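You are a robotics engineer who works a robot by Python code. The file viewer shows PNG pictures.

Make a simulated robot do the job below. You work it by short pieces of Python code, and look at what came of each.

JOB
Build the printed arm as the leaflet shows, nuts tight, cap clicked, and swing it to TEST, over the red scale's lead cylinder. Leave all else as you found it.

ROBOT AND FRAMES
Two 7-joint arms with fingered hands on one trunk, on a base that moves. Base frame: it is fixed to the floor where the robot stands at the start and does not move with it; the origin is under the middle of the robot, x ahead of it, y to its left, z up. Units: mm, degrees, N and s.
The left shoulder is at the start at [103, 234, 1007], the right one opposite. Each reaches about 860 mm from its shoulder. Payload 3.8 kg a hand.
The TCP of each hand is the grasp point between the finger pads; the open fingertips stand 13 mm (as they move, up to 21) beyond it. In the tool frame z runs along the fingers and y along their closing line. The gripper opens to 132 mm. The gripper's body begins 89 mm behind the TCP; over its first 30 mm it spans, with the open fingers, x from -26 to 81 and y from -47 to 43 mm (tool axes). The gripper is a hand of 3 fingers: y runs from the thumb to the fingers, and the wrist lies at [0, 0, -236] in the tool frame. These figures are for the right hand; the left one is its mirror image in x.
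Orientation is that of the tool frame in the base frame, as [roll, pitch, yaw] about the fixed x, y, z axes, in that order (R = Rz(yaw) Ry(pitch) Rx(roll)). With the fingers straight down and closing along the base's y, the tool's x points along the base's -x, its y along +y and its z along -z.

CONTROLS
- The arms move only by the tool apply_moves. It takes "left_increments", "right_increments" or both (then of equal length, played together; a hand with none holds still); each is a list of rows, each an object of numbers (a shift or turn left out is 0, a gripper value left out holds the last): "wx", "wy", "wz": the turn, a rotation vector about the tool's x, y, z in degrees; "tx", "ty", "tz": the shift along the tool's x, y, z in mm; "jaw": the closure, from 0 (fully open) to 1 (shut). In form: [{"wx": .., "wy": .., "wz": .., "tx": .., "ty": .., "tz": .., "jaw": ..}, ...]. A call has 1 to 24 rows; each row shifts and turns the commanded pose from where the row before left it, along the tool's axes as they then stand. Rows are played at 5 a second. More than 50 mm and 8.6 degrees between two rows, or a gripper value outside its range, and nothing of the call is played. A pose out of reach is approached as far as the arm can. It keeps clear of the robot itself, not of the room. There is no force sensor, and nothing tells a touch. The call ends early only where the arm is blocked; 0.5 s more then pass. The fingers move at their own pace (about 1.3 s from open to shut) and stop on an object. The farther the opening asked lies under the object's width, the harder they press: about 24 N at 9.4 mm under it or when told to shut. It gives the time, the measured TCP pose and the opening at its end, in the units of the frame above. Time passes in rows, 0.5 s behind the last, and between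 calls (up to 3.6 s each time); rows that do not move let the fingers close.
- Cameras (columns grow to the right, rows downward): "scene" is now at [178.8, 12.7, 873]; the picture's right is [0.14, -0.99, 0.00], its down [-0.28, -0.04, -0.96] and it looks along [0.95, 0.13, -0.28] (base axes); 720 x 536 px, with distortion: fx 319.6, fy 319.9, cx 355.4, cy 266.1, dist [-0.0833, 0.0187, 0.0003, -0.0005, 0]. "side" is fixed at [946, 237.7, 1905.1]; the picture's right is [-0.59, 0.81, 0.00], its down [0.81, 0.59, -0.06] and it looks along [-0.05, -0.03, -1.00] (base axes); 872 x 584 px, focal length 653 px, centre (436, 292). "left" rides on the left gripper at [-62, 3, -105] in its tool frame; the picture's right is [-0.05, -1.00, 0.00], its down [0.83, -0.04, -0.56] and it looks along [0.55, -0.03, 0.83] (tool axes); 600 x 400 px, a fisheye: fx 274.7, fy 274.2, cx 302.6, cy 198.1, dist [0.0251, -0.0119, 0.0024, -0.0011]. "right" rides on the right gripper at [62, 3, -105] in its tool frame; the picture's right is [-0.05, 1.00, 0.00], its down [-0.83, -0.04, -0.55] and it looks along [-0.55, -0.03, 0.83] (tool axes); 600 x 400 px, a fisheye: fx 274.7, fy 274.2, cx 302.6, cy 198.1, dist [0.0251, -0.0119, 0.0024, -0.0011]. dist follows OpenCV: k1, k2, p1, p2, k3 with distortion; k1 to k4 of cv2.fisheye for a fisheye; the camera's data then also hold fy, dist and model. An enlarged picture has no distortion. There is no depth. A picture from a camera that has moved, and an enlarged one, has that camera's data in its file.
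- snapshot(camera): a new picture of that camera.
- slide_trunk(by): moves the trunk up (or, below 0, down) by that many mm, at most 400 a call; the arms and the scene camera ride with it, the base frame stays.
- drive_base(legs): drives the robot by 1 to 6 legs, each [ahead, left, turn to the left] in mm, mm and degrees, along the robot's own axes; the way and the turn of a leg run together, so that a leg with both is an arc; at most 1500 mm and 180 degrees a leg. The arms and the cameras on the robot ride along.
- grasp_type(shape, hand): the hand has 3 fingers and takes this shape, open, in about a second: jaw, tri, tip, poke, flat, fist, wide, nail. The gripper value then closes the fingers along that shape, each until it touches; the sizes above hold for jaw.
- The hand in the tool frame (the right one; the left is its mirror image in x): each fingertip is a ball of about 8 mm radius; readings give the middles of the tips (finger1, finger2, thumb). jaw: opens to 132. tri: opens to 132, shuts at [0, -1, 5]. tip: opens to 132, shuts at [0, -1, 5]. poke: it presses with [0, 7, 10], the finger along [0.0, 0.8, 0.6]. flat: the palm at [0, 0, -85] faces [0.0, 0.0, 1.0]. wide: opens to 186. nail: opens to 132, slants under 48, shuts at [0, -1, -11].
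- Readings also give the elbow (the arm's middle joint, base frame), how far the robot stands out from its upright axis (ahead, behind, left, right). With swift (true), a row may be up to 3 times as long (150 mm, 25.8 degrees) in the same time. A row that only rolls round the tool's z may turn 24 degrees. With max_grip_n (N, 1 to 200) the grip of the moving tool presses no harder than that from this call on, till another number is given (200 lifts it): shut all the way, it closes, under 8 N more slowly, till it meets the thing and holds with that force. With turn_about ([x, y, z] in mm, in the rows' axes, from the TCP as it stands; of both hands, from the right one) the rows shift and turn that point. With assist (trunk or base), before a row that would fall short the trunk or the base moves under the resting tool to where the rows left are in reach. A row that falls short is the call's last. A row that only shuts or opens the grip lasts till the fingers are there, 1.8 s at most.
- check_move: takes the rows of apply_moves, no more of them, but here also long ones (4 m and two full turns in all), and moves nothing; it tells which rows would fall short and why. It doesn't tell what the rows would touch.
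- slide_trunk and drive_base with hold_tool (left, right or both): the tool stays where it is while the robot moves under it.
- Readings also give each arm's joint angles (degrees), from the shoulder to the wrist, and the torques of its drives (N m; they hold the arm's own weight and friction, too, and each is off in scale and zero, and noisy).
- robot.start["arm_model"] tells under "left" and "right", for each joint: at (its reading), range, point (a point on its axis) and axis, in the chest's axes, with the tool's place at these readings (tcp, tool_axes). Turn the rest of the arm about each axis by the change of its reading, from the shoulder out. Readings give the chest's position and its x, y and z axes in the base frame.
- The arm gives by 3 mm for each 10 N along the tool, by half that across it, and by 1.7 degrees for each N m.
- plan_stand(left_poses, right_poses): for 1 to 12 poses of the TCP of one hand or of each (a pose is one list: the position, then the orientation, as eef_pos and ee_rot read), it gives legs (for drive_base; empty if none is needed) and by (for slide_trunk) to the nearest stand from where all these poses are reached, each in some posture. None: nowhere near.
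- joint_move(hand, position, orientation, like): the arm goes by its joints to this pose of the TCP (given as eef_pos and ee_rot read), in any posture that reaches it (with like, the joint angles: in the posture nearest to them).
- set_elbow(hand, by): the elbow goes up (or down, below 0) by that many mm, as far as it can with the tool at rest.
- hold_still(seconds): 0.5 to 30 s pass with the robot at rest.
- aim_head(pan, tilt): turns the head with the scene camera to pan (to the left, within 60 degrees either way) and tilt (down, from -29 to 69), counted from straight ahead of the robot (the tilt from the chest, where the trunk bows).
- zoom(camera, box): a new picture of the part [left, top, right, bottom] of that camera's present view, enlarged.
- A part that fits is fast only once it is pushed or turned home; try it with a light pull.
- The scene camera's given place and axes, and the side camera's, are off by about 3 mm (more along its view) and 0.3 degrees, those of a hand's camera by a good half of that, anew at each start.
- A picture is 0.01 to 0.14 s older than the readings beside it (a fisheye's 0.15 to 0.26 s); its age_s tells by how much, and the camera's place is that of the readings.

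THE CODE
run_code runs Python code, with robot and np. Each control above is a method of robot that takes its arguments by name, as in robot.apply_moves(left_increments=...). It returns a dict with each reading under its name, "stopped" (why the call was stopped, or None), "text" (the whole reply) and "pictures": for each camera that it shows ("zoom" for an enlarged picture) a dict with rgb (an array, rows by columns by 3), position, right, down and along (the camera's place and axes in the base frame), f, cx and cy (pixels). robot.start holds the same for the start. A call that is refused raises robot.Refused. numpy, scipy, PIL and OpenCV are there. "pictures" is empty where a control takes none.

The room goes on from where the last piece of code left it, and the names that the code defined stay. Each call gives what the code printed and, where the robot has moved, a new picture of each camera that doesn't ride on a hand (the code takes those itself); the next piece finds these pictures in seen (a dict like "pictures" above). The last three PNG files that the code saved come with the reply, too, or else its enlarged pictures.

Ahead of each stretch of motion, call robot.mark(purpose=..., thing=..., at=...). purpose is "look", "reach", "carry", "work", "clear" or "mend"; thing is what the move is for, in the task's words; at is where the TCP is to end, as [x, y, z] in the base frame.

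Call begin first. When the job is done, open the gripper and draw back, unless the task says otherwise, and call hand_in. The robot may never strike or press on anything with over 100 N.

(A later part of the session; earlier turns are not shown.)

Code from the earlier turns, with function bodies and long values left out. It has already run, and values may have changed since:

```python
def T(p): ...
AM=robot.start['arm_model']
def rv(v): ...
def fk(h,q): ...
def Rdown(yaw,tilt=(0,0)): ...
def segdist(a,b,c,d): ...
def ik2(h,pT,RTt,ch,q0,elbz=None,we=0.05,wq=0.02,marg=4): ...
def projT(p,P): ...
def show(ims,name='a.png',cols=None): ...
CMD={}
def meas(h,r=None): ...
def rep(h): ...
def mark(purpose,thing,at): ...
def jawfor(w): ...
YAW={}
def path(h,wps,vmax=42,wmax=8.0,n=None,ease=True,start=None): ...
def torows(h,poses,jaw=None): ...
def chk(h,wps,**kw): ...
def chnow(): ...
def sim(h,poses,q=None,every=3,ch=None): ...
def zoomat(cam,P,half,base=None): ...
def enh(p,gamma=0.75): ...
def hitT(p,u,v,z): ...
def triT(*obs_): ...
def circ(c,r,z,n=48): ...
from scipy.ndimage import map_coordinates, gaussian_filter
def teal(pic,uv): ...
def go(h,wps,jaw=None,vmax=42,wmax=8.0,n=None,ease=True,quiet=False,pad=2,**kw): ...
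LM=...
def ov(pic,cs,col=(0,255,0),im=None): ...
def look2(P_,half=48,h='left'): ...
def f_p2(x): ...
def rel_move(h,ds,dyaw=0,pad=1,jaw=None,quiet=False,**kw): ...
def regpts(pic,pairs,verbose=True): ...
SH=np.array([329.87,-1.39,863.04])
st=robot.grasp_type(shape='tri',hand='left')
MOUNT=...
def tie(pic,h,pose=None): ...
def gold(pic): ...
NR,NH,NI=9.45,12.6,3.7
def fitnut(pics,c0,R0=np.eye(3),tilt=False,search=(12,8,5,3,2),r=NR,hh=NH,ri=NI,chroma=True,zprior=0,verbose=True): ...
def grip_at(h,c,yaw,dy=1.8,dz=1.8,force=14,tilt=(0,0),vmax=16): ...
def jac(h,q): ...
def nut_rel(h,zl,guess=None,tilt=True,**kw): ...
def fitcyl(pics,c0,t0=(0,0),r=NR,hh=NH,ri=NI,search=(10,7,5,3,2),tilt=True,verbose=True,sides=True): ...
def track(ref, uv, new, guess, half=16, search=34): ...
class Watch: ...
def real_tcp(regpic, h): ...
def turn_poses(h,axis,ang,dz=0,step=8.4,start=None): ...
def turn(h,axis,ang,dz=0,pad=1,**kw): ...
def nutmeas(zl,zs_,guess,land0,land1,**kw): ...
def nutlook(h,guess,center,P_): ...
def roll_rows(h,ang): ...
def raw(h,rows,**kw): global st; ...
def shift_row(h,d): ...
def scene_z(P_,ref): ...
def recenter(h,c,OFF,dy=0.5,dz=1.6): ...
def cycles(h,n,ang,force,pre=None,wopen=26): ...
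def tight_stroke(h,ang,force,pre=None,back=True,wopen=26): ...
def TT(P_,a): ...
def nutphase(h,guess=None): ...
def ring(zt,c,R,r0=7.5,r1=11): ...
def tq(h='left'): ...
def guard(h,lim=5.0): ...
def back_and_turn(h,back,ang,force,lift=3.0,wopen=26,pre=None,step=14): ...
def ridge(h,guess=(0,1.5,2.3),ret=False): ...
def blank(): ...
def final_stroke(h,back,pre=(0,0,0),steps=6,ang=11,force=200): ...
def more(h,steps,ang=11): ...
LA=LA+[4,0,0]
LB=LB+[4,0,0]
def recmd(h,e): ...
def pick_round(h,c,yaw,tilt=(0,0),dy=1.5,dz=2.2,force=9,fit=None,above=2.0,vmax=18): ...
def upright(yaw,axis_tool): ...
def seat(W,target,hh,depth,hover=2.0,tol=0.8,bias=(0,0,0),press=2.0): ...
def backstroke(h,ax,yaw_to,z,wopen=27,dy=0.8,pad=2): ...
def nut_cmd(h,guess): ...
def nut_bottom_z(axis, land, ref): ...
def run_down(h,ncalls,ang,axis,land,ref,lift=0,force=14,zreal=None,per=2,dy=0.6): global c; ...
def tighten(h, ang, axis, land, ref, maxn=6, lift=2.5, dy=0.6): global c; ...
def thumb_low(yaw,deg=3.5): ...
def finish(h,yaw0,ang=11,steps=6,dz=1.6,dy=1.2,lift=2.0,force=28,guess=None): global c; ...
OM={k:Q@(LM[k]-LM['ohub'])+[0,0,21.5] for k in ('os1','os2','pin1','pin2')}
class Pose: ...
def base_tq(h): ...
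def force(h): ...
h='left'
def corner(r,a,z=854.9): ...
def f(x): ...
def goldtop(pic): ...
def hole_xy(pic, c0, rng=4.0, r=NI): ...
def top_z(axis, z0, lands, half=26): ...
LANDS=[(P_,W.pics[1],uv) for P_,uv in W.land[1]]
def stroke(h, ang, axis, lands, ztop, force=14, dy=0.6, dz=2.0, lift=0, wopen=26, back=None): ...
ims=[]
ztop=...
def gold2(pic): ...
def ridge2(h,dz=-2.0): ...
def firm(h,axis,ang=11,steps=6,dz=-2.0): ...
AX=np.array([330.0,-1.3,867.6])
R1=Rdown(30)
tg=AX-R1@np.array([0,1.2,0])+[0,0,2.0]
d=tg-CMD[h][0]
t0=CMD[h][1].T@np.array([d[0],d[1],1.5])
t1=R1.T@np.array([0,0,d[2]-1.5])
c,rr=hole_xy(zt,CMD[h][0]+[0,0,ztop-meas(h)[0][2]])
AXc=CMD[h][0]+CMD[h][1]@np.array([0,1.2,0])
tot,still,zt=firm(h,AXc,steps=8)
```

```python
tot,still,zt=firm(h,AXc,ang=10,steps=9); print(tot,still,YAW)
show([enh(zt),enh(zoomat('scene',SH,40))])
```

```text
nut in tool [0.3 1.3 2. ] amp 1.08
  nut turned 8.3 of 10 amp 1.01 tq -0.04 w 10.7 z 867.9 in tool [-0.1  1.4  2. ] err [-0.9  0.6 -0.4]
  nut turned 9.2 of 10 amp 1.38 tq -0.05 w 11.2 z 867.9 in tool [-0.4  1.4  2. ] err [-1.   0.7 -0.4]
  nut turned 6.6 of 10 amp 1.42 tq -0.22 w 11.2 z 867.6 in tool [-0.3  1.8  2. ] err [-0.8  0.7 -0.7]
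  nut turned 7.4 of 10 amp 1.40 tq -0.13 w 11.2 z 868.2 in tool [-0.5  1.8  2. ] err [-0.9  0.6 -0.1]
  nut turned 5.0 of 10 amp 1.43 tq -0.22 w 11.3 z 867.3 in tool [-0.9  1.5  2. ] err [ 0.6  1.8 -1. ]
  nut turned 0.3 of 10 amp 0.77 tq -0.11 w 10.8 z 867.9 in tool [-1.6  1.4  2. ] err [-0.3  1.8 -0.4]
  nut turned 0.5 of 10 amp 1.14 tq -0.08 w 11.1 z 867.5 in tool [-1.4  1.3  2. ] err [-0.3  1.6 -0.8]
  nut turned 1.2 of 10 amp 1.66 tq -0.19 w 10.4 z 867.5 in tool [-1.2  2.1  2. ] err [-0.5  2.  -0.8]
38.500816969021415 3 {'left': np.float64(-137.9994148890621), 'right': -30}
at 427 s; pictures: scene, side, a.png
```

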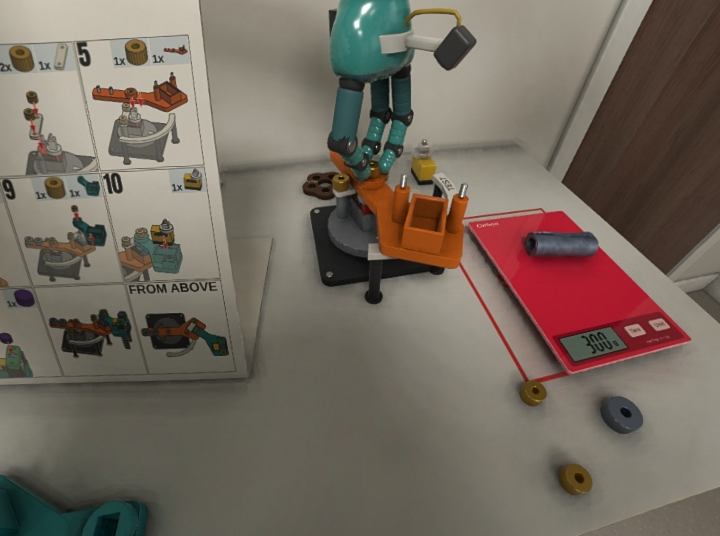

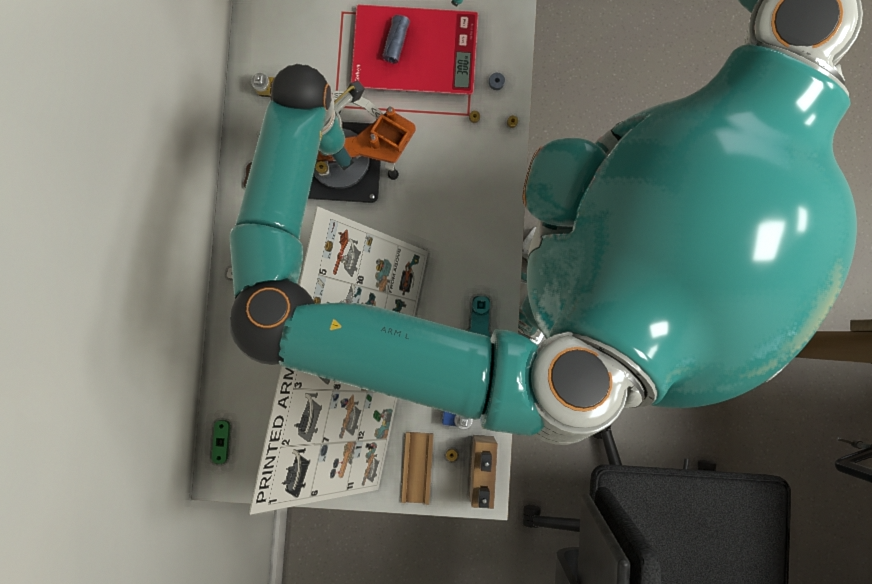

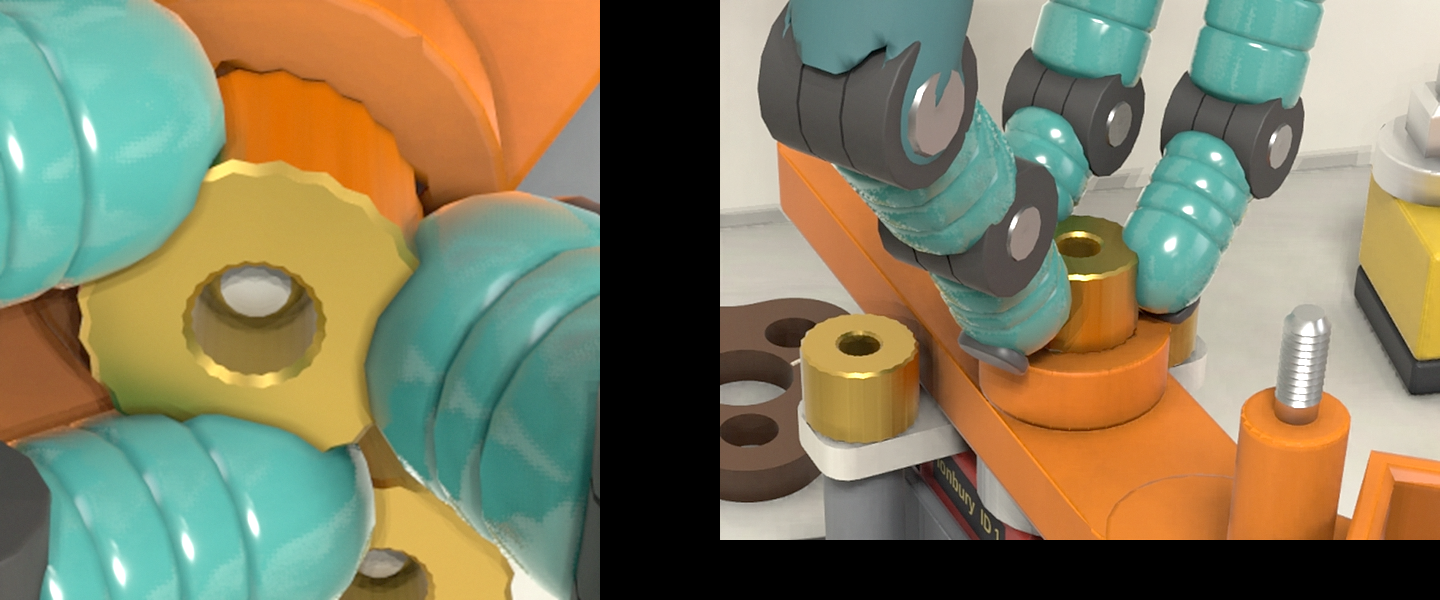

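```python
R1=Rdown(20); tg=np.array([330.3,-1.6,869.3])-R1@np.array([0,1.3,0]); d=tg-CMD[h][0]; t1=R1.T@(d-[0,0,2.0])
raw(h,[dict(jaw=jawfor(27)),dict(tz=-2.0)]+roll_rows(h,20-YAW[h])+[dict(tx=float(t1[0]),ty=float(t1[1]),tz=float(t1[2])),dict(tz=0.0),dict(jaw=1.0),dict(tz=0.0)],max_grip_n=200); tq(h); print(meas(h)[0].round(1))
AXc=CMD[h][0]+CMD[h][1]@np.array([0,1.3,0])
tot,still,zt=firm(h,AXc,ang=8,steps=6); print(tot,still,YAW)
show([enh(zt),enh(zoomat('scene',SH,40))])
```

```text
torques [11.31, 3.39, 7.55, -0.84, -0.02, 0.46, 0.07] lag 0.0 err [-0.9 -0.1  0.2] [[-11.3, 12.0, 4.9], [12.2, 10.6, 4.6], [-0.1, -12.5, 4.5]]
[329.8  -2.9 869.5]
  nut in tool [-1.3  1.9  2. ] amp 1.35
  nut turned 2.1 of 8 amp 1.55 tq 0.02 w 9.1 z 869.4 in tool [-1.6  2.1  2. ] err [-1.2  0.   0.1]
  nut turned 1.6 of 8 amp 1.69 tq -0.11 w 9.0 z 868.9 in tool [-1.9  2.2  2. ] err [-1.5  0.1 -0.4]
  nut turned 1.3 of 8 amp 0.85 tq -0.14 w 9.0 z 869.0 in tool [-2.3  2.5  2. ] err [-1.6  0.1 -0.3]
4.954826574745112 3 {'left': np.float64(-4.000000000000028), 'right': -30}
at 435 s; pictures: scene, side, a.png
```

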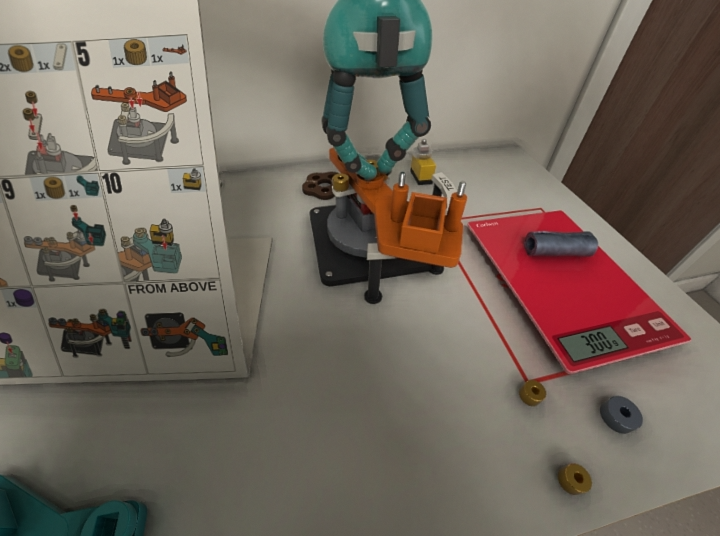

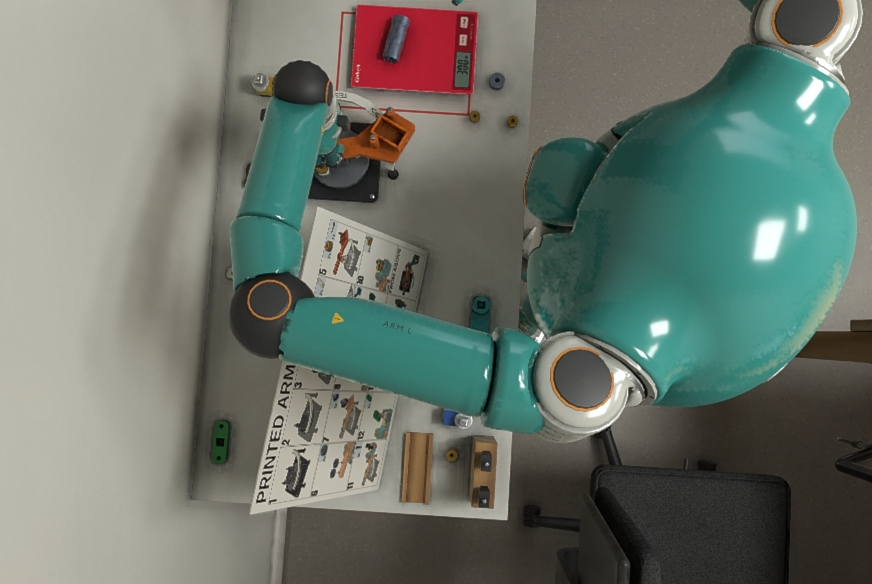

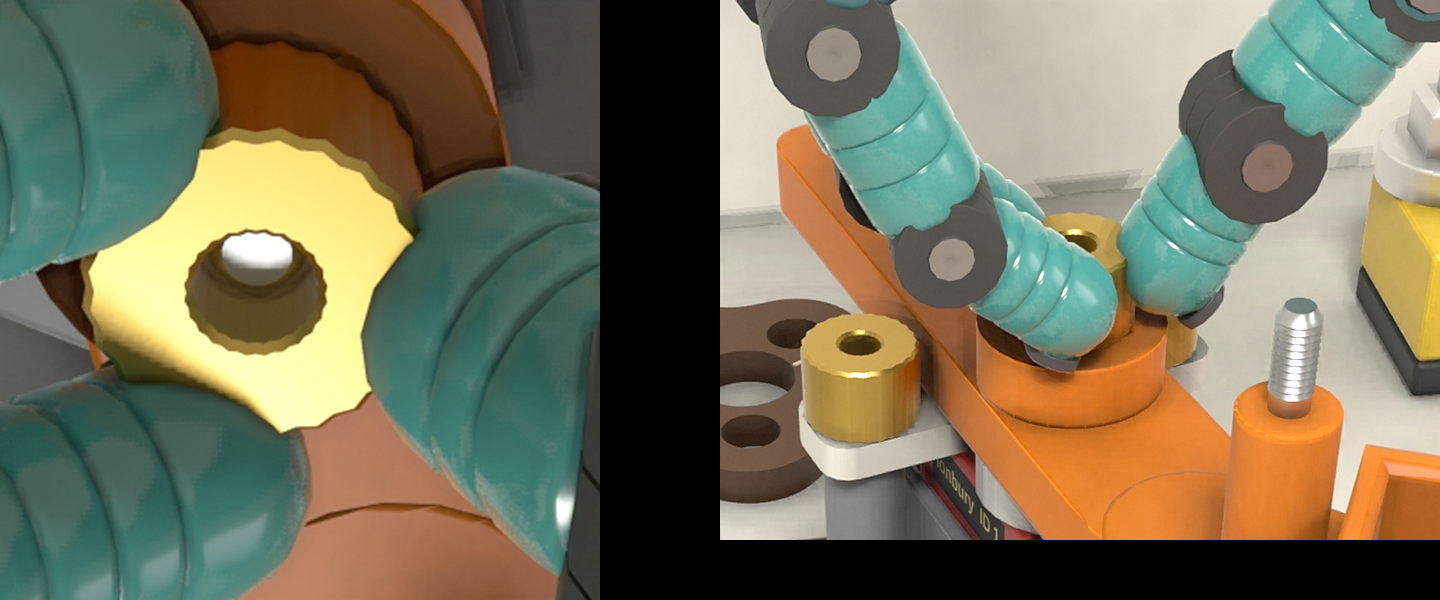

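```python
rep('right'); print(MOUNT.keys(), AM['left']['range'])
ch=chnow()
for hh in ('left','right'):
    q=np.array(st[hh+'_joint angles'],float); print(hh,(fk(hh,q)[2]@ch[1].T+ch[0]).round(0))
def best_ik(hh,p,yaw,tilt=(0,0),ch=None,q0=None):
    ch=ch or chnow(); q0=np.array(st[hh+'_joint angles'],float) if q0 is None else q0; out=[]
    for ez in (None,1100,1200,1280):
        for q7 in (q0[6],):
            q,e,pts=ik2(hh,np.array(p,float),Rdown(yaw,tilt),ch,q0,elbz=ez); out.append((e,q,pts))
    e,q,pts=min(out,key=lambda o:round(o[0],1)); print(hh,p,yaw,'e %.1f'%e,q.round(0),'elb',pts[3].round(0),'clr %.0f'%segdist(pts[3],pts[5],LA,LB)); return q
for yaw in (-60,0,60): best_ik('left',(63.6,-162.8,775),yaw)
for yaw in (-90,-30,90,180): best_ik('right',(63.6,-162.8,775),yaw)
for yaw in (13,-167): best_ik('right',(379,10,865),yaw)
for yaw in (86,-94): best_ik('left',(87,432,817),yaw)
best_ik('left',(479.4,297.6,775),150,(0,3)); best_ik('left',(410,17,863),165)
```

```text
right p [ 114.2 -208.9 1100.3] yaw -29.8 zax [ 0. -0. -1.] err [-1.8 -0.6  0.3] [0. 0. 0.] w 132.0 t 434.5 stopped None
   q [84.3, 58.4, -43.0, 109.9, 100.4, -113.3, -18.3] elb [-105. -366. 1214.] tips [[11.5, 73.9, 5.1], [-12.0, 73.4, 4.9], [0.0, -74.9, 4.1]]
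dict_keys(['left', 'right']) [[-66.0, 170.0], [-23.0, 147.0], [-147.0, 147.0], [2.0, 144.0], [-164.0, 164.0], [-115.0, 115.0], [-172.0, 172.0]]
left [[ -53.  295. 1180.]
 [  -2.  338. 1197.]
 [  94.  329. 1203.]
 [ 317.  279. 1207.]
 [ 340.  188. 1176.]
 [ 328.   -2. 1106.]
 [ 328.   -2. 1051.]]
right [[-226.   -7. 1180.]
 [-238.  -73. 1194.]
 [-206. -164. 1197.]
 [-106. -368. 1214.]
 [ -23. -332. 1257.]
 [ 116. -208. 1337.]
 [ 116. -208. 1282.]]
left (63.6, -162.8, 775) -60 e 0.0 [ 93.  -1. -96.  71. -93.  67. -27.] elb [ 186.   83. 1130.] clr 174
left (63.6, -162.8, 775) 0 e 0.0 [ 92.  -1. -96.  71. -94.  68.  33.] elb [ 187.   84. 1126.] clr 171
left (63.6, -162.8, 775) 60 e 0.0 [ 91.  -1. -94.  71. -96.  69.  92.] elb [ 187.   87. 1120.] clr 166
right (63.6, -162.8, 775) -90 e 0.0 [ 43.  48. -55. 119.  56. -94.  40.] elb [-180. -337. 1008.] clr 388
right (63.6, -162.8, 775) -30 e 0.0 [ 51.  52. -65. 119.  60. -86. -15.] elb [-164. -354. 1045.] clr 388
right (63.6, -162.8, 775) 90 e 0.0 [  64.   55.  -81.  120.   64.  -76. -129.] elb [-138. -366. 1098.] clr 388
right (63.6, -162.8, 775) 180 e 0.0 [  28.   32.  -34.  118.   41. -111.  115.] elb [-204. -264.  926.] clr 388
right (379, 10, 865) 13 e 3.6 [ 97. -14. -69.  12.  81. -81. -89.] elb [  80.  -31. 1148.] clr 150
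right (379, 10, 865) -167 e 3.7 [ 97. -14. -67.  11.  80. -81.  90.] elb [  80.  -30. 1148.] clr 149
left (87, 432, 817) 86 e 52.9 [  81.  123. -143.  140. -112.   31.   53.] elb [  97.  634. 1284.] clr 215
left (87, 432, 817) -94 e 52.9 [  81.  123. -143.  140. -112.   31. -127.] elb [  97.  634. 1283.] clr 215
left (479.4, 297.6, 775) 150 e 0.0 [  79.   70. -106.   75.  -71.   54.  104.] elb [ 304.  446. 1190.] clr 87
left (410, 17, 863) 165 e 0.0 [  98.   43. -105.   74.  -73.   63.  150.] elb [ 314.  270. 1226.] clr 132
at 435 s; pictures: none, as the robot has not moved
```

```python
def play2(pl,pr,jl=None,jr=None,**kw):
    global st
    n=max(len(pl),len(pr)); pl=list(pl)+[pl[-1]]*(n-len(pl)); pr=list(pr)+[pr[-1]]*(n-len(pr))
    fx=lambda j: (list(j)+[None]*(n-len(j))) if hasattr(j,'__len__') else j
    rl,rr=torows('left',pl,fx(jl)),torows('right',pr,fx(jr))
    for i in range(0,n,24):
        st=robot.apply_moves(left_increments=rl[i:i+24],right_increments=rr[i:i+24],**kw); k=min(i+24,n)-1; CMD['left']=pl[k]; CMD['right']=pr[k]
        ex=[e for e in st['text'].split('head pan')[1].split('\n')[1:] if e.strip() and not e.startswith('at ')]
        if st['stopped'] or ex: print('!!',st['stopped'],ex); rep('left'); rep('right'); raise RuntimeError('stopped')
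p0=CMD[h][0]; W2=np.array([479.4,297.6,773.4])
wps=[(p0+[0,0,50],-4,(0,0)),((390,35,935),40,(0,0)),((447,170,930),100,(0,2)),((474,280,880),145,(0,3)),(W2+[0,0,45],150,(0,3))]
poses,y=path(h,wps); print(len(poses)); sim(h,poses,every=3)
pr,yr=path('right',[((30,-330,1020),-30,(0,0))],vmax=20); q=np.array(st['right_joint angles'],float)
for p_,R_ in pr: q,e,pts=ik2('right',p_,R_,chnow(),q)
print(q.round(0),e,pts[3].round(0))
```

```text
23
0 [330.  -3. 892.] [ 95.  45. -92.  90. -84.  72.  -1.] 0.0 elb [ 316.  282. 1219.] clr 136.0
3 [356.  10. 932.] [ 98.  49. -91.  88. -80.  75.  12.] 0.0 elb [ 317.  298. 1242.] clr 168.0
6 [387.  32. 935.] [ 98.  51. -92.  86. -79.  75.  29.] 0.0 elb [ 318.  313. 1245.] clr 172.0
9 [412.  72. 934.] [ 97.  57. -94.  86. -77.  74.  47.] 0.0 elb [ 318.  344. 1248.] clr 176.0
12 [434. 130. 932.] [ 96.  64. -96.  87. -76.  73.  63.] 0.0 elb [ 313.  387. 1253.] clr 181.0
15 [452. 187. 928.] [ 95.  71. -98.  88. -74.  72.  79.] 0.0 elb [ 305.  425. 1256.] clr 182.0
18 [465. 241. 910.] [  93.   76. -100.   87.  -73.   69.   95.] 0.0 elb [ 295.  454. 1252.] clr 171.0
21 [478. 294. 836.] [  84.   76. -103.   81.  -73.   61.  105.] 0.0 elb [ 295.  465. 1221.] clr 123.0
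22 [479. 298. 818.] [  82.   75. -104.   80.  -73.   59.  105.] 0.0 elb [ 297.  462. 1212.] clr 112.0
[ 63.  83. -41. 116.  97. -99. -41.] 0.0005356262892145117 [-258. -396. 1208.]
at 435 s; pictures: none, as the robot has not moved
```

```python
mark('clear','nut on the orange arm',p0+[0,0,50])
raw(h,[dict(jaw=jawfor(30))])
mark('reach','grey weight',W2+[0,0,2])
play2(poses+[poses[-1]]*3,pr,jl=[None,None,None,jawfor(44)]); YAW[h]=y; rep(h); rep('right')
zt=tie(zoomat(h,W2,45),h,CMD[h]); WR,WH,WI=14,12.5,4.6
cw,tw,ims=fitcyl([zt],W2+(CMD[h][0]-meas(h)[0]),r=WR,hh=WH,ri=WI,tilt=False,search=(20,14,8,5,3,2)); print(cw-W2, meas(h)[0]-CMD[h][0]); show(ims)
```

```text
left p [479.6 297.2 815.2] yaw 150.3 zax [-0.05 -0.   -1.  ] err [ 0.2 -0.4 -3.2] [-0.1 -0.3  0.2] w 43.8 t 441.4 stopped None
   q [80.9, 74.4, -102.4, 79.2, -73.3, 58.4, 105.6] elb [ 297.  461. 1205.] tips [[-12.2, 30.2, 4.8], [12.5, 29.9, 5.0], [-0.1, -31.1, 3.7]]
right p [  30.7 -331.4 1019.9] yaw -29.9 zax [ 0. -0. -1.] err [ 0.7 -1.4 -0.1] [-0.1 -0.   0.1] w 132.0 t 441.4 stopped None
   q [72.3, 86.7, -53.7, 115.8, 99.7, -93.0, -42.6] elb [-262. -390. 1239.] tips [[11.5, 73.9, 5.1], [-12.0, 73.4, 4.9], [0.0, -74.9, 4.1]]
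pfit [479.72 297.98 775.84] n 265 med 0.65
[0.32 0.38 2.44] [ 0.19 -0.41 -3.2 ]
at 441 s; pictures: scene, side, a.png
```

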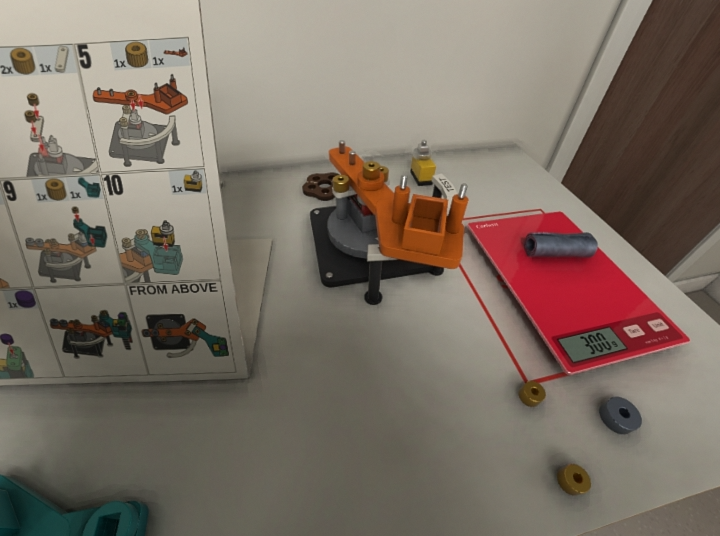

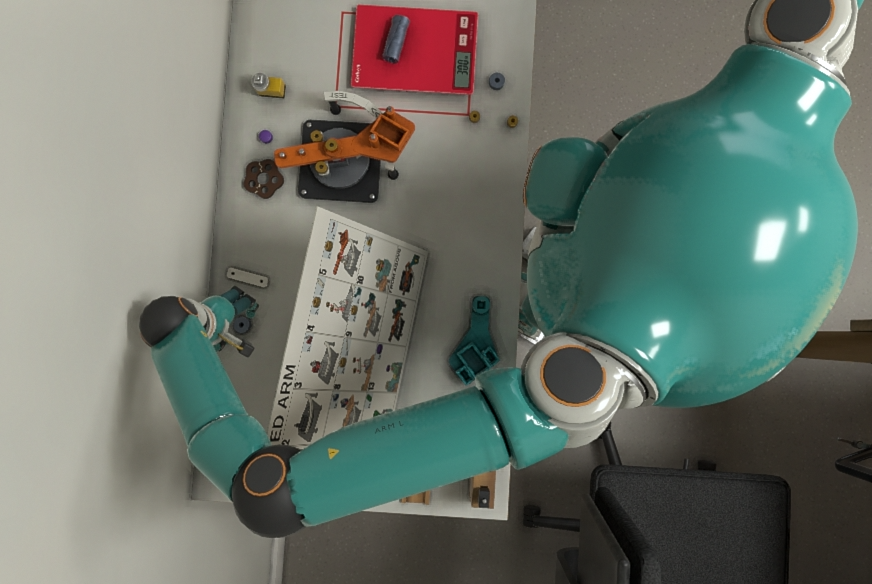

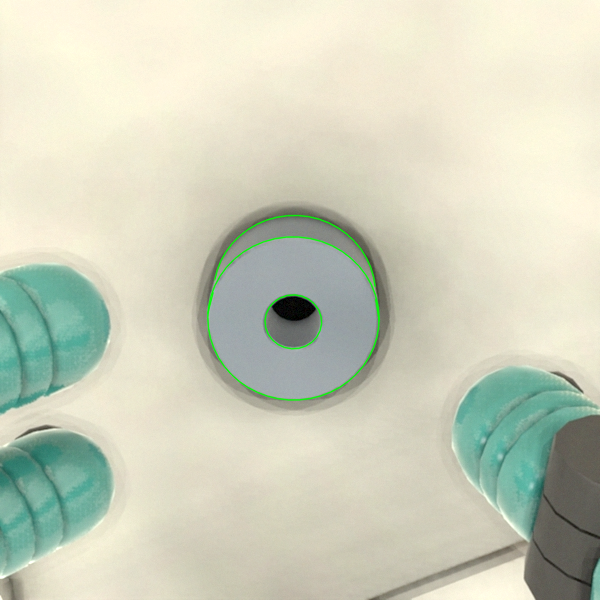

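```python
wfit=lambda zt,g: fitcyl([zt],g,r=WR,hh=WH,ri=WI,tilt=False,search=(22,14,8,5,3,2),verbose=False)
rn,ims=pick_round(h,cw,150,(0,3),dy=1.3,dz=2.4,force=12,fit=wfit); show(ims)
```

```text
clr 85
correct [ 1.5 -0.7 -5.2]
left p [479.5 299.5 775.7] yaw 150.3 zax [-0.05 -0.   -1.  ] err [-2.3  1.1  0.7] [-0.1 -0.3  0.2] w 20.9 t 444.7 stopped None
   q [76.6, 70.7, -102.4, 74.8, -73.3, 54.9, 104.0] elb [ 300.  452. 1183.] tips [[-12.4, 17.7, 4.3], [12.1, 17.7, 4.8], [-0.2, -18.5, 4.1]]
in tool [0.1 1.6 3.6]
at 445 s; pictures: scene, side, a.png
```

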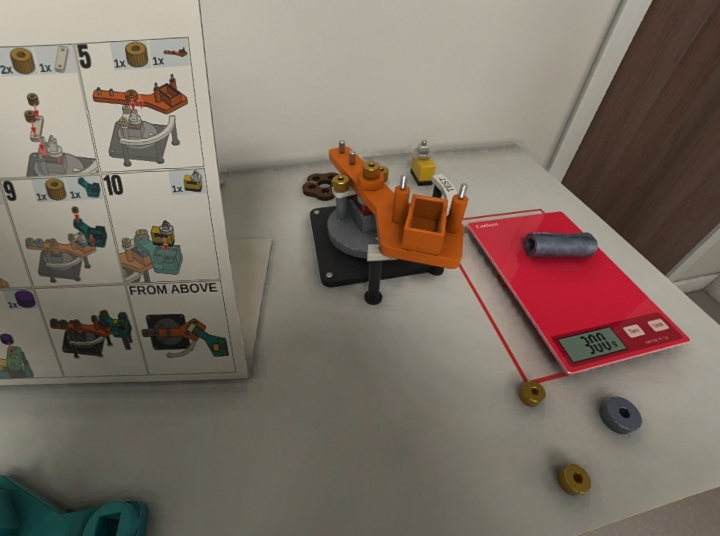

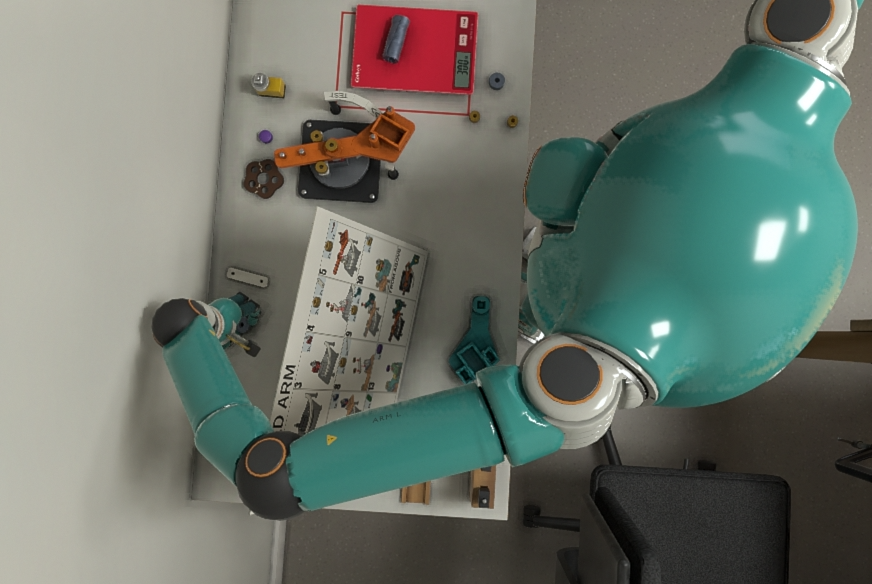

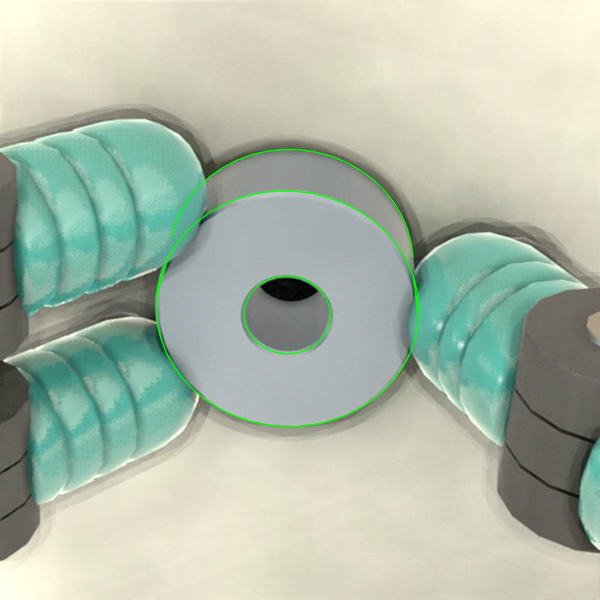

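```python
OR=rv([0,0,192.8]); O0=np.array([330.1,-1.1,833.4]); P1=O0+OR@OM['pin1']; P2=O0+OR@OM['pin2']; print(P1,P2)
tl=(-0.78,2.9); tgt=P1+[0,0,6+WH]-Rdown(165,tl)@rn; p0=CMD[h][0]
wps=[(p0+[0,0,25],150,(0,3)),((470,250,880),150,(0,3)),((450,130,915),152,(0,3)),(tgt+[5,15,25],162,tl),(tgt,165,tl)]
mark('carry','grey weight',tgt-[0,0,19]); go(h,wps,pad=3)
zl,zs=look2(P1+[-8,0,4],42); show([enh(zl),enh(zs)])
```

```text
[410.12  17.08 860.93] [378.89  10.22 860.53]
left p [410.   22.  885.1] yaw 165.0 zax [-0.05 -0.01 -1.  ] err [-0.6  3.3  2.1] [-0.  -0.1 -0.1] w 19.8 t 447.6 stopped None
   q [97.6, 45.2, -101.1, 73.4, -71.0, 67.5, 147.4] elb [ 316.  281. 1228.] tips [[-12.9, 17.6, 4.9], [12.1, 17.7, 4.8], [0.9, -17.8, 4.5]]
at 448 s; pictures: scene, side, a.png
```

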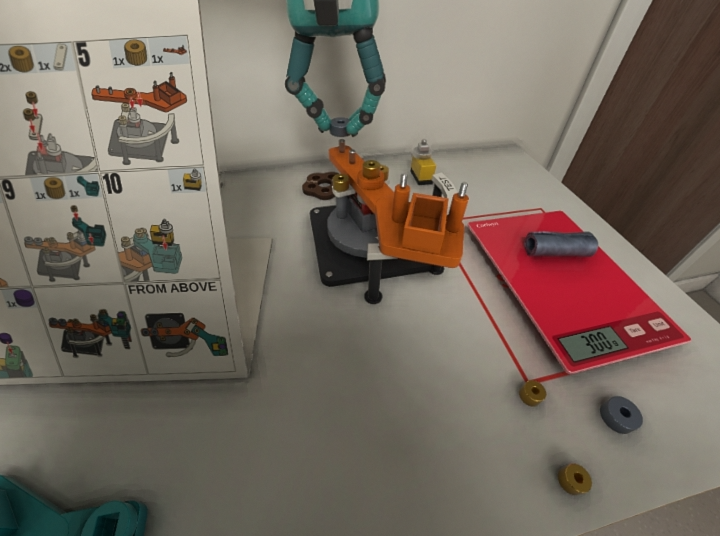

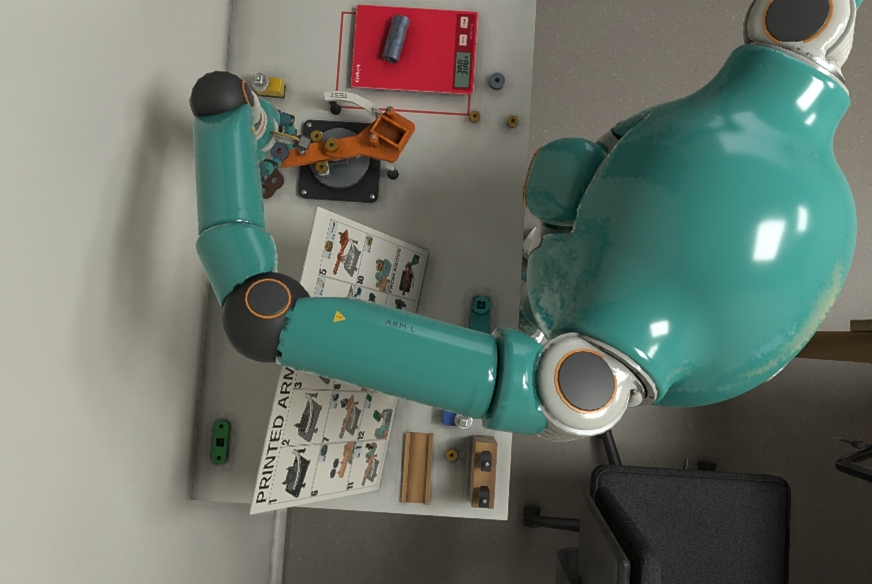

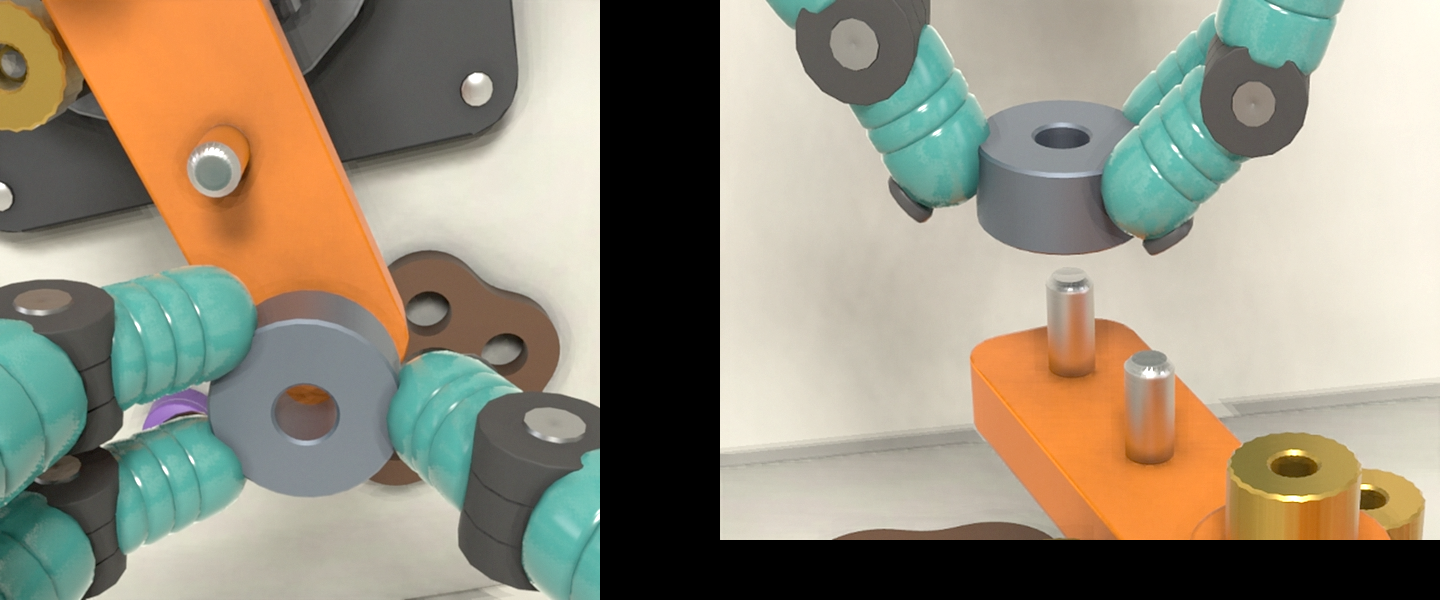

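```python
landL=[(P2,np.array([213.,173.]))]; landS=[(P2,np.array([429.,358.])),(P1,np.array([350.,274.]))]
rl=regpts(zl,landL); rs=regpts(zs,landS)
X,e=triT((rl,(306,413)),(rs,(341,137))); print(X-P1,e)
cN,tN,ims=fitcyl([rl,rs],X,r=WR,hh=WH,ri=WI,search=(6,4,3,2)); print(cN-P1,'bottom',cN+rv([tN[0],tN[1],0])@[0,0,-WH]-P1)
print(hitT(rs,350,274,P1[2])-P1, projT(rl,LM['scBL']))
show([ov(p_,[circ(P1,4,P1[2]-1),circ(P2,4,P2[2]-1)],(0,0,255),im) for p_,im in zip((rl,rs),ims)])
```

```text
reg [ 1.57 -0.28] [-0. -0.]
reg [0.27 0.5 ] [-1.   1.2  1.1 -1.2]
[-1.76  1.37 22.85] [0.07 0.07]
pfit [408.68  18.2  883.61   0.31  -1.91] n 329 med 0.40
[-1.44  1.12 22.68] bottom [-1.02  1.19 10.19]
[-0.41  0.26  0.  ] [[478.77  90.66]]
at 448 s; pictures: a.png
```

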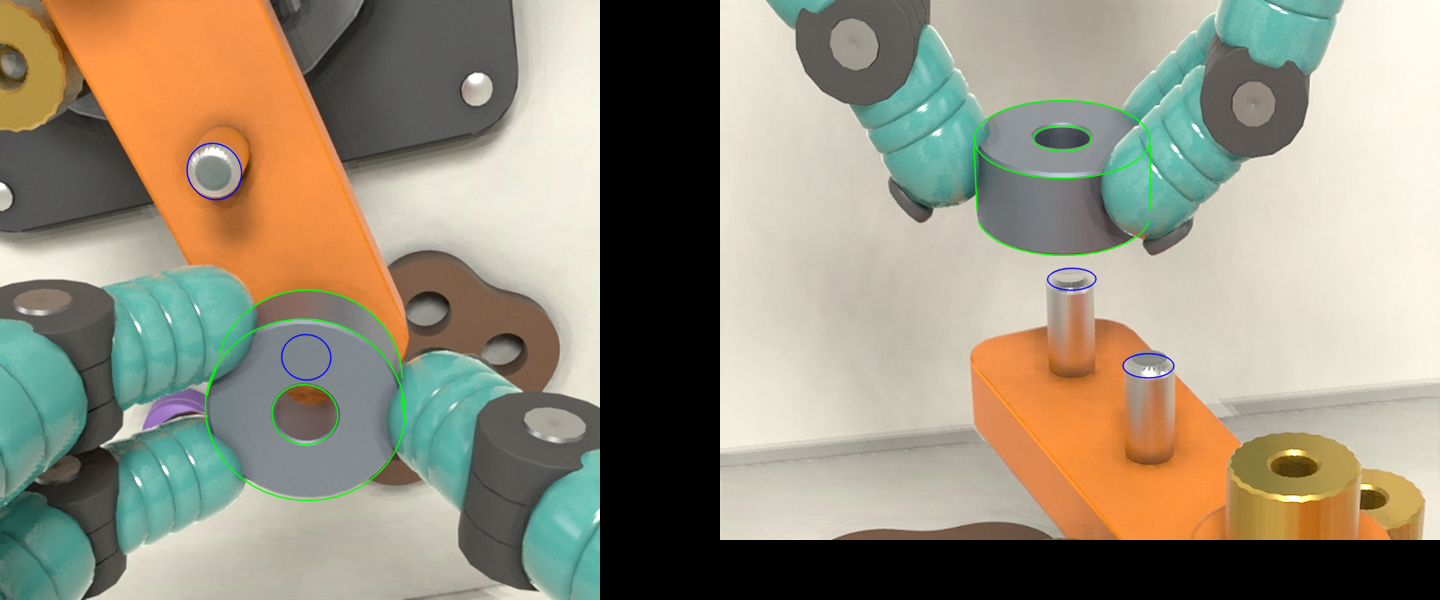

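```python
held=[(projT(rl,cN)[0],projT(rs,cN)[0])]
W=Watch(h,P1+[-8,0,4],42,(zl,zs),[landL,[(hitT(rs,429,358,P2[2]),np.array([429.,358.]))]],held)
P1m=hitT(rs,350,274,P1[2]); P1m=(P1m+P1)/2
base_tq(h)
o=W.X[0]-P1m-[0,0,WH]; d=np.array([-o[0],-o[1],2.5-o[2]])
rel_move(h,[np.r_[d*0.55,0,1.0,0],np.r_[d*0.45,0,0.6,0]],pad=2,quiet=True); print(W.update()[0]-P1m-[0,0,WH])
o=seat(W,P1m,WH,5.0); print(force(h).round(1))
W.view([circ(W.X[0],WR,W.X[0][2])])
```

```text
held [408.68  18.2  883.61] miss 0.0
  scores [0.88, 0.96, 0.91, 0.99]
  held [410.41  16.53 874.63] miss 0.12
[ 0.5  -0.67  1.2 ]
  scores [0.99, 0.99, 0.94, 0.99]
  held [410.36  18.13 875.38] miss 0.1
off [0.45 0.92 1.95]
  scores [0.99, 1.0, 0.97, 0.99]
  held [410.71  17.02 873.97] miss 0.09
off [ 0.8  -0.18  0.54]
  scores [0.98, 1.0, 0.84, 1.0]
  held [409.82  17.04 874.43] miss 0.21
off [-0.09 -0.17  1.  ]
  scores [0.97, 0.97, 0.82, 0.97]
  held [409.66  17.1  870.64] miss 0.11
off [-0.26 -0.11 -2.79]
  torques [11.83, 2.87, 7.46, -1.26, 0.45, 0.09, -0.02] lag 0.2 err [-0.7  0.6  3. ] [[-12.9, 17.6, 4.9], [12.0, 17.8, 4.4], [0.9, -17.8, 4.5]]
[-1.8 -0.5  0.3]
at 453 s; pictures: scene, side, a.png
```

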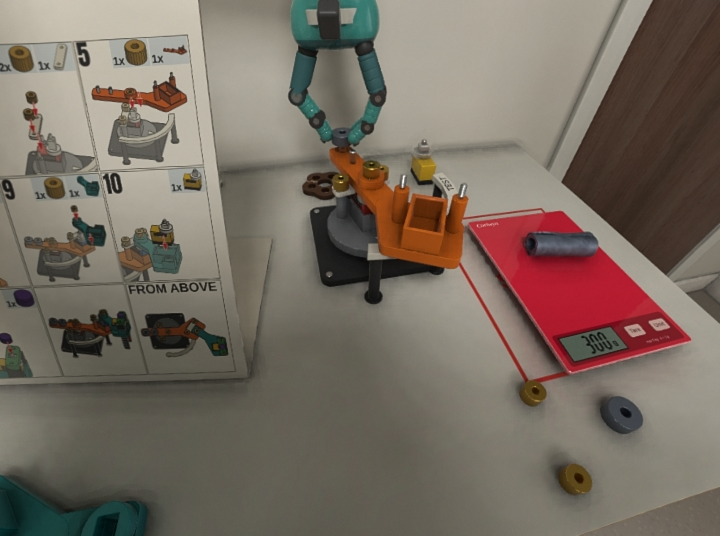

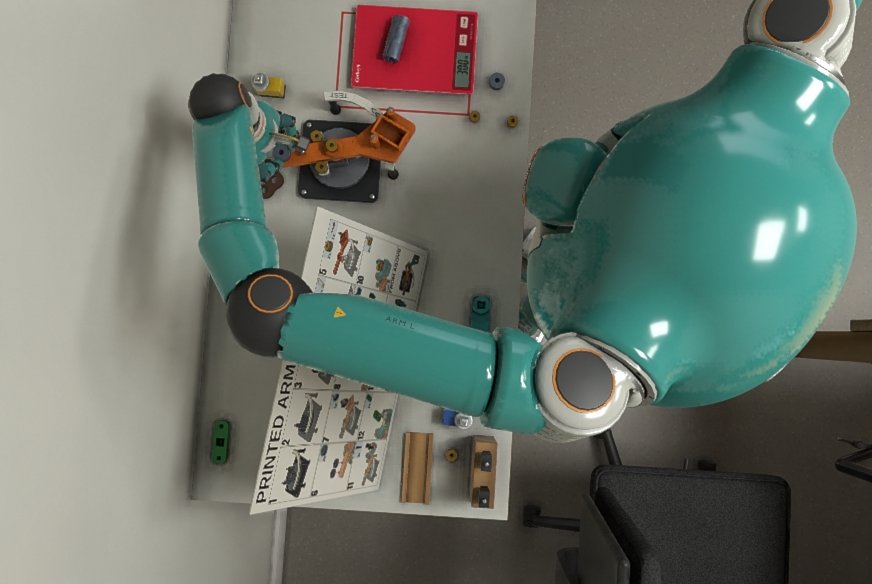

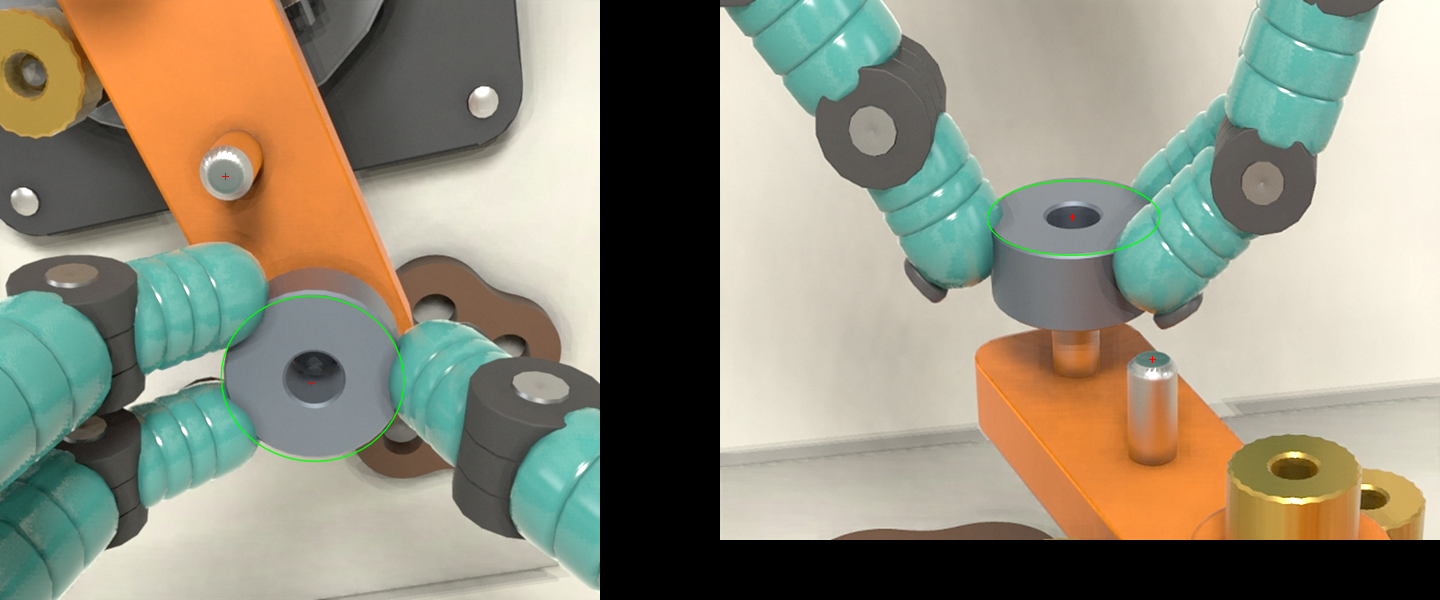

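```python
dz=847.4+WH+0.2-W.X[0][2]; rel_move(h,[(0,0,dz/3)]*3,pad=2,quiet=True); print(W.update()[0],force(h).round(1)); tq(h)
W.view([circ(W.X[0],WR,W.X[0][2])])
p0=CMD[h][0]; W1=np.array([63.6,-162.7,773.6])
wps=[(p0+[0,0,45],165,(0,2)),((340,-10,945),120,(0,0)),((200,-90,935),60,(0,0)),((85,-155,860),8,(0,0)),(W1+[0,0,45],0,(0,0))]
poses=chk(h,wps); sim(h,poses);
```

```text
scores [0.9, 0.5, 0.34, 0.58]
Traceback (most recent call last):
  File "code64", line 34, in update
    print('  scores',sc); s.pics=list(new); s.land=land; s.held=held; s.cmd=CMD[s.h]; return s.solve()
                                                                                             ~~~~~~~^^
  File "code64", line 17, in solve
    s.reg=[regpts(p,l,verbose=False) for p,l in zip(s.pics,s.land)]
           ~~~~~~^^^^^^^^^^^^^^^^^^^
  File "code49", line 3, in regpts
    s=least_squares(lambda x:np.concatenate([projT(shifted(pic,x),P_)[0]-uv for P_,uv in pairs]),np.zeros(2))
  File "code49", line 3, in <lambda>
    s=least_squares(lambda x:np.concatenate([projT(shifted(pic,x),P_)[0]-uv for P_,uv in pairs]),np.zeros(2))
                             ~~~~~~~~~~~~~~^^^^^^^^^^^^^^^^^^^^^^^^^^^^^^^^^^^^^^^^^^^^^^^^^^^^^
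ValueError: need at least one array to concatenate
at 454 s; pictures: scene, side, 839_zoom.png, 841_zoom.png
```

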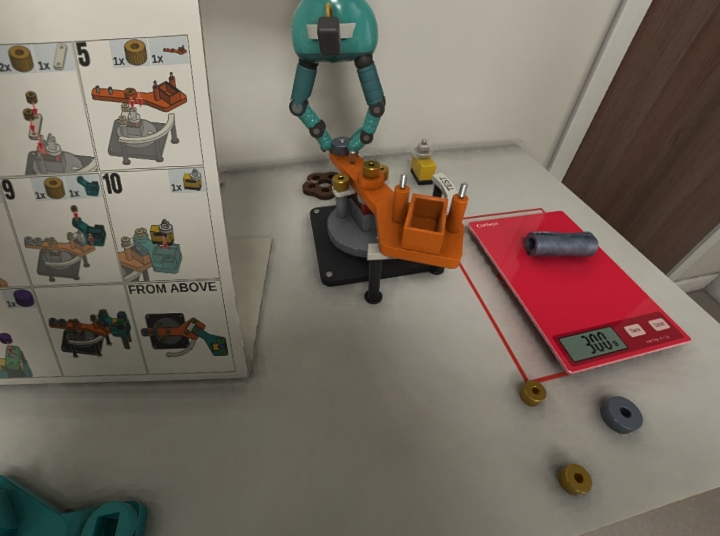

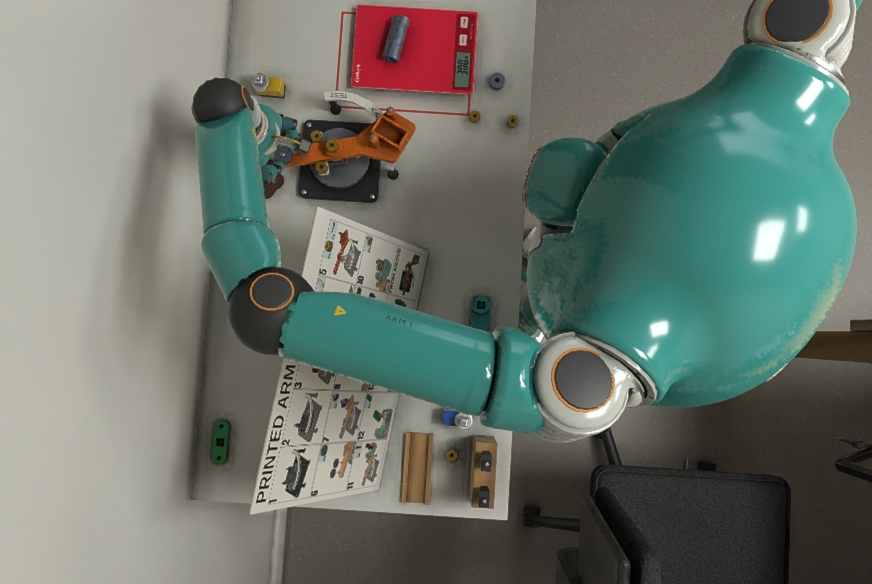

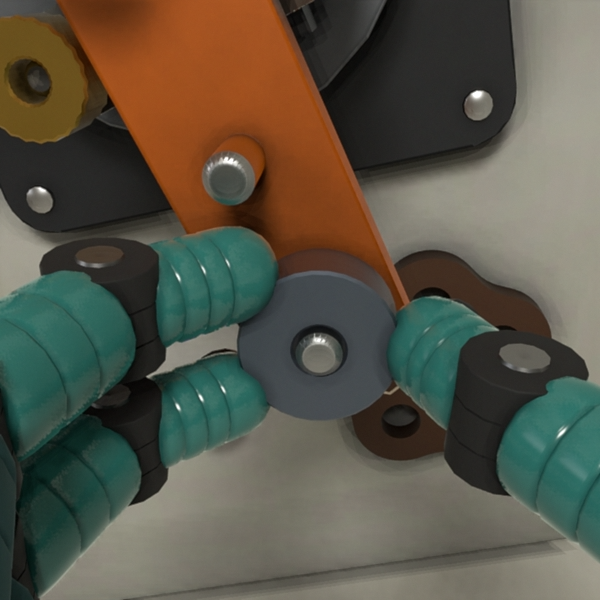

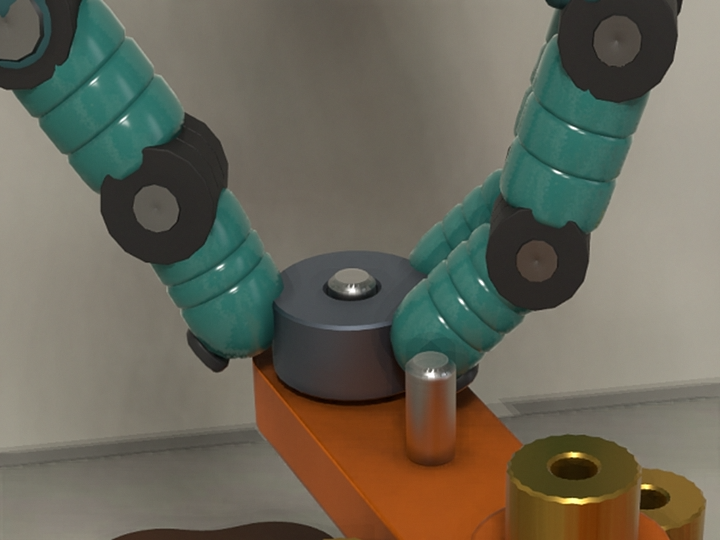

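```python
print(force(h).round(1)); tq(h)
p0=CMD[h][0]; W1=np.array([63.6,-162.7,773.6])
wps=[(p0+[0,0,45],165,(0,2)),((340,-10,945),120,(0,0)),((200,-90,935),60,(0,0)),((85,-155,860),8,(0,0)),(W1+[0,0,45],0,(0,0))]
poses=chk(h,wps); sim(h,poses); blank()
```

```text
[-1.7  0.1  0.9]
  torques [12.18, 3.64, 7.15, -0.74, 0.25, 0.14, 0.02] lag 0.2 err [-1.1  0.9  1.4] [[-12.9, 17.6, 4.9], [12.0, 17.8, 4.4], [0.9, -17.8, 4.5]]
23 every row is in reach
left fingertips at the last pose, as now bent (base frame): [[545.0, 64.0, 814.0], [533.0, 85.0, 815.0], [509.0, 55.0, 815.0]]
0 [410.  18. 883.] [  97.   44. -101.   72.  -71.   68.  147.] 0.0 elb [ 316.  277. 1225.] clr 146.0
3 [382.   7. 937.] [103.  47. -99.  82. -73.  71. 137.] 0.0 elb [ 312.  284. 1261.] clr 182.0
6 [344.  -8. 945.] [104.  46. -97.  88. -75.  72. 121.] 0.0 elb [ 309.  276. 1266.] clr 187.0
9 [293. -35. 944.] [105.  41. -95.  92. -77.  72. 106.] 0.0 elb [ 303.  252. 1265.] clr 194.0
12 [234. -70. 939.] [106.  34. -93.  93. -78.  72.  91.] 0.0 elb [ 290.  211. 1259.] clr 206.0
15 [ 178. -103.  930.] [106.  26. -91.  91. -80.  73.  75.] 0.0 elb [ 271.  169. 1249.] clr 215.0
18 [ 127. -134.  900.] [105.  16. -91.  87. -82.  72.  56.] 0.0 elb [ 244.  127. 1225.] clr 209.0
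21 [  71. -160.  836.] [100.   4. -94.  78. -87.  69.  37.] 0.0 elb [ 202.   87. 1179.] clr 195.0
22 [  64. -163.  819.] [ 99.   1. -95.  76. -88.  68.  34.] 0.0 elb [ 195.   82. 1167.] clr 193.0
at 454 s; pictures: scene, side, a.png
```

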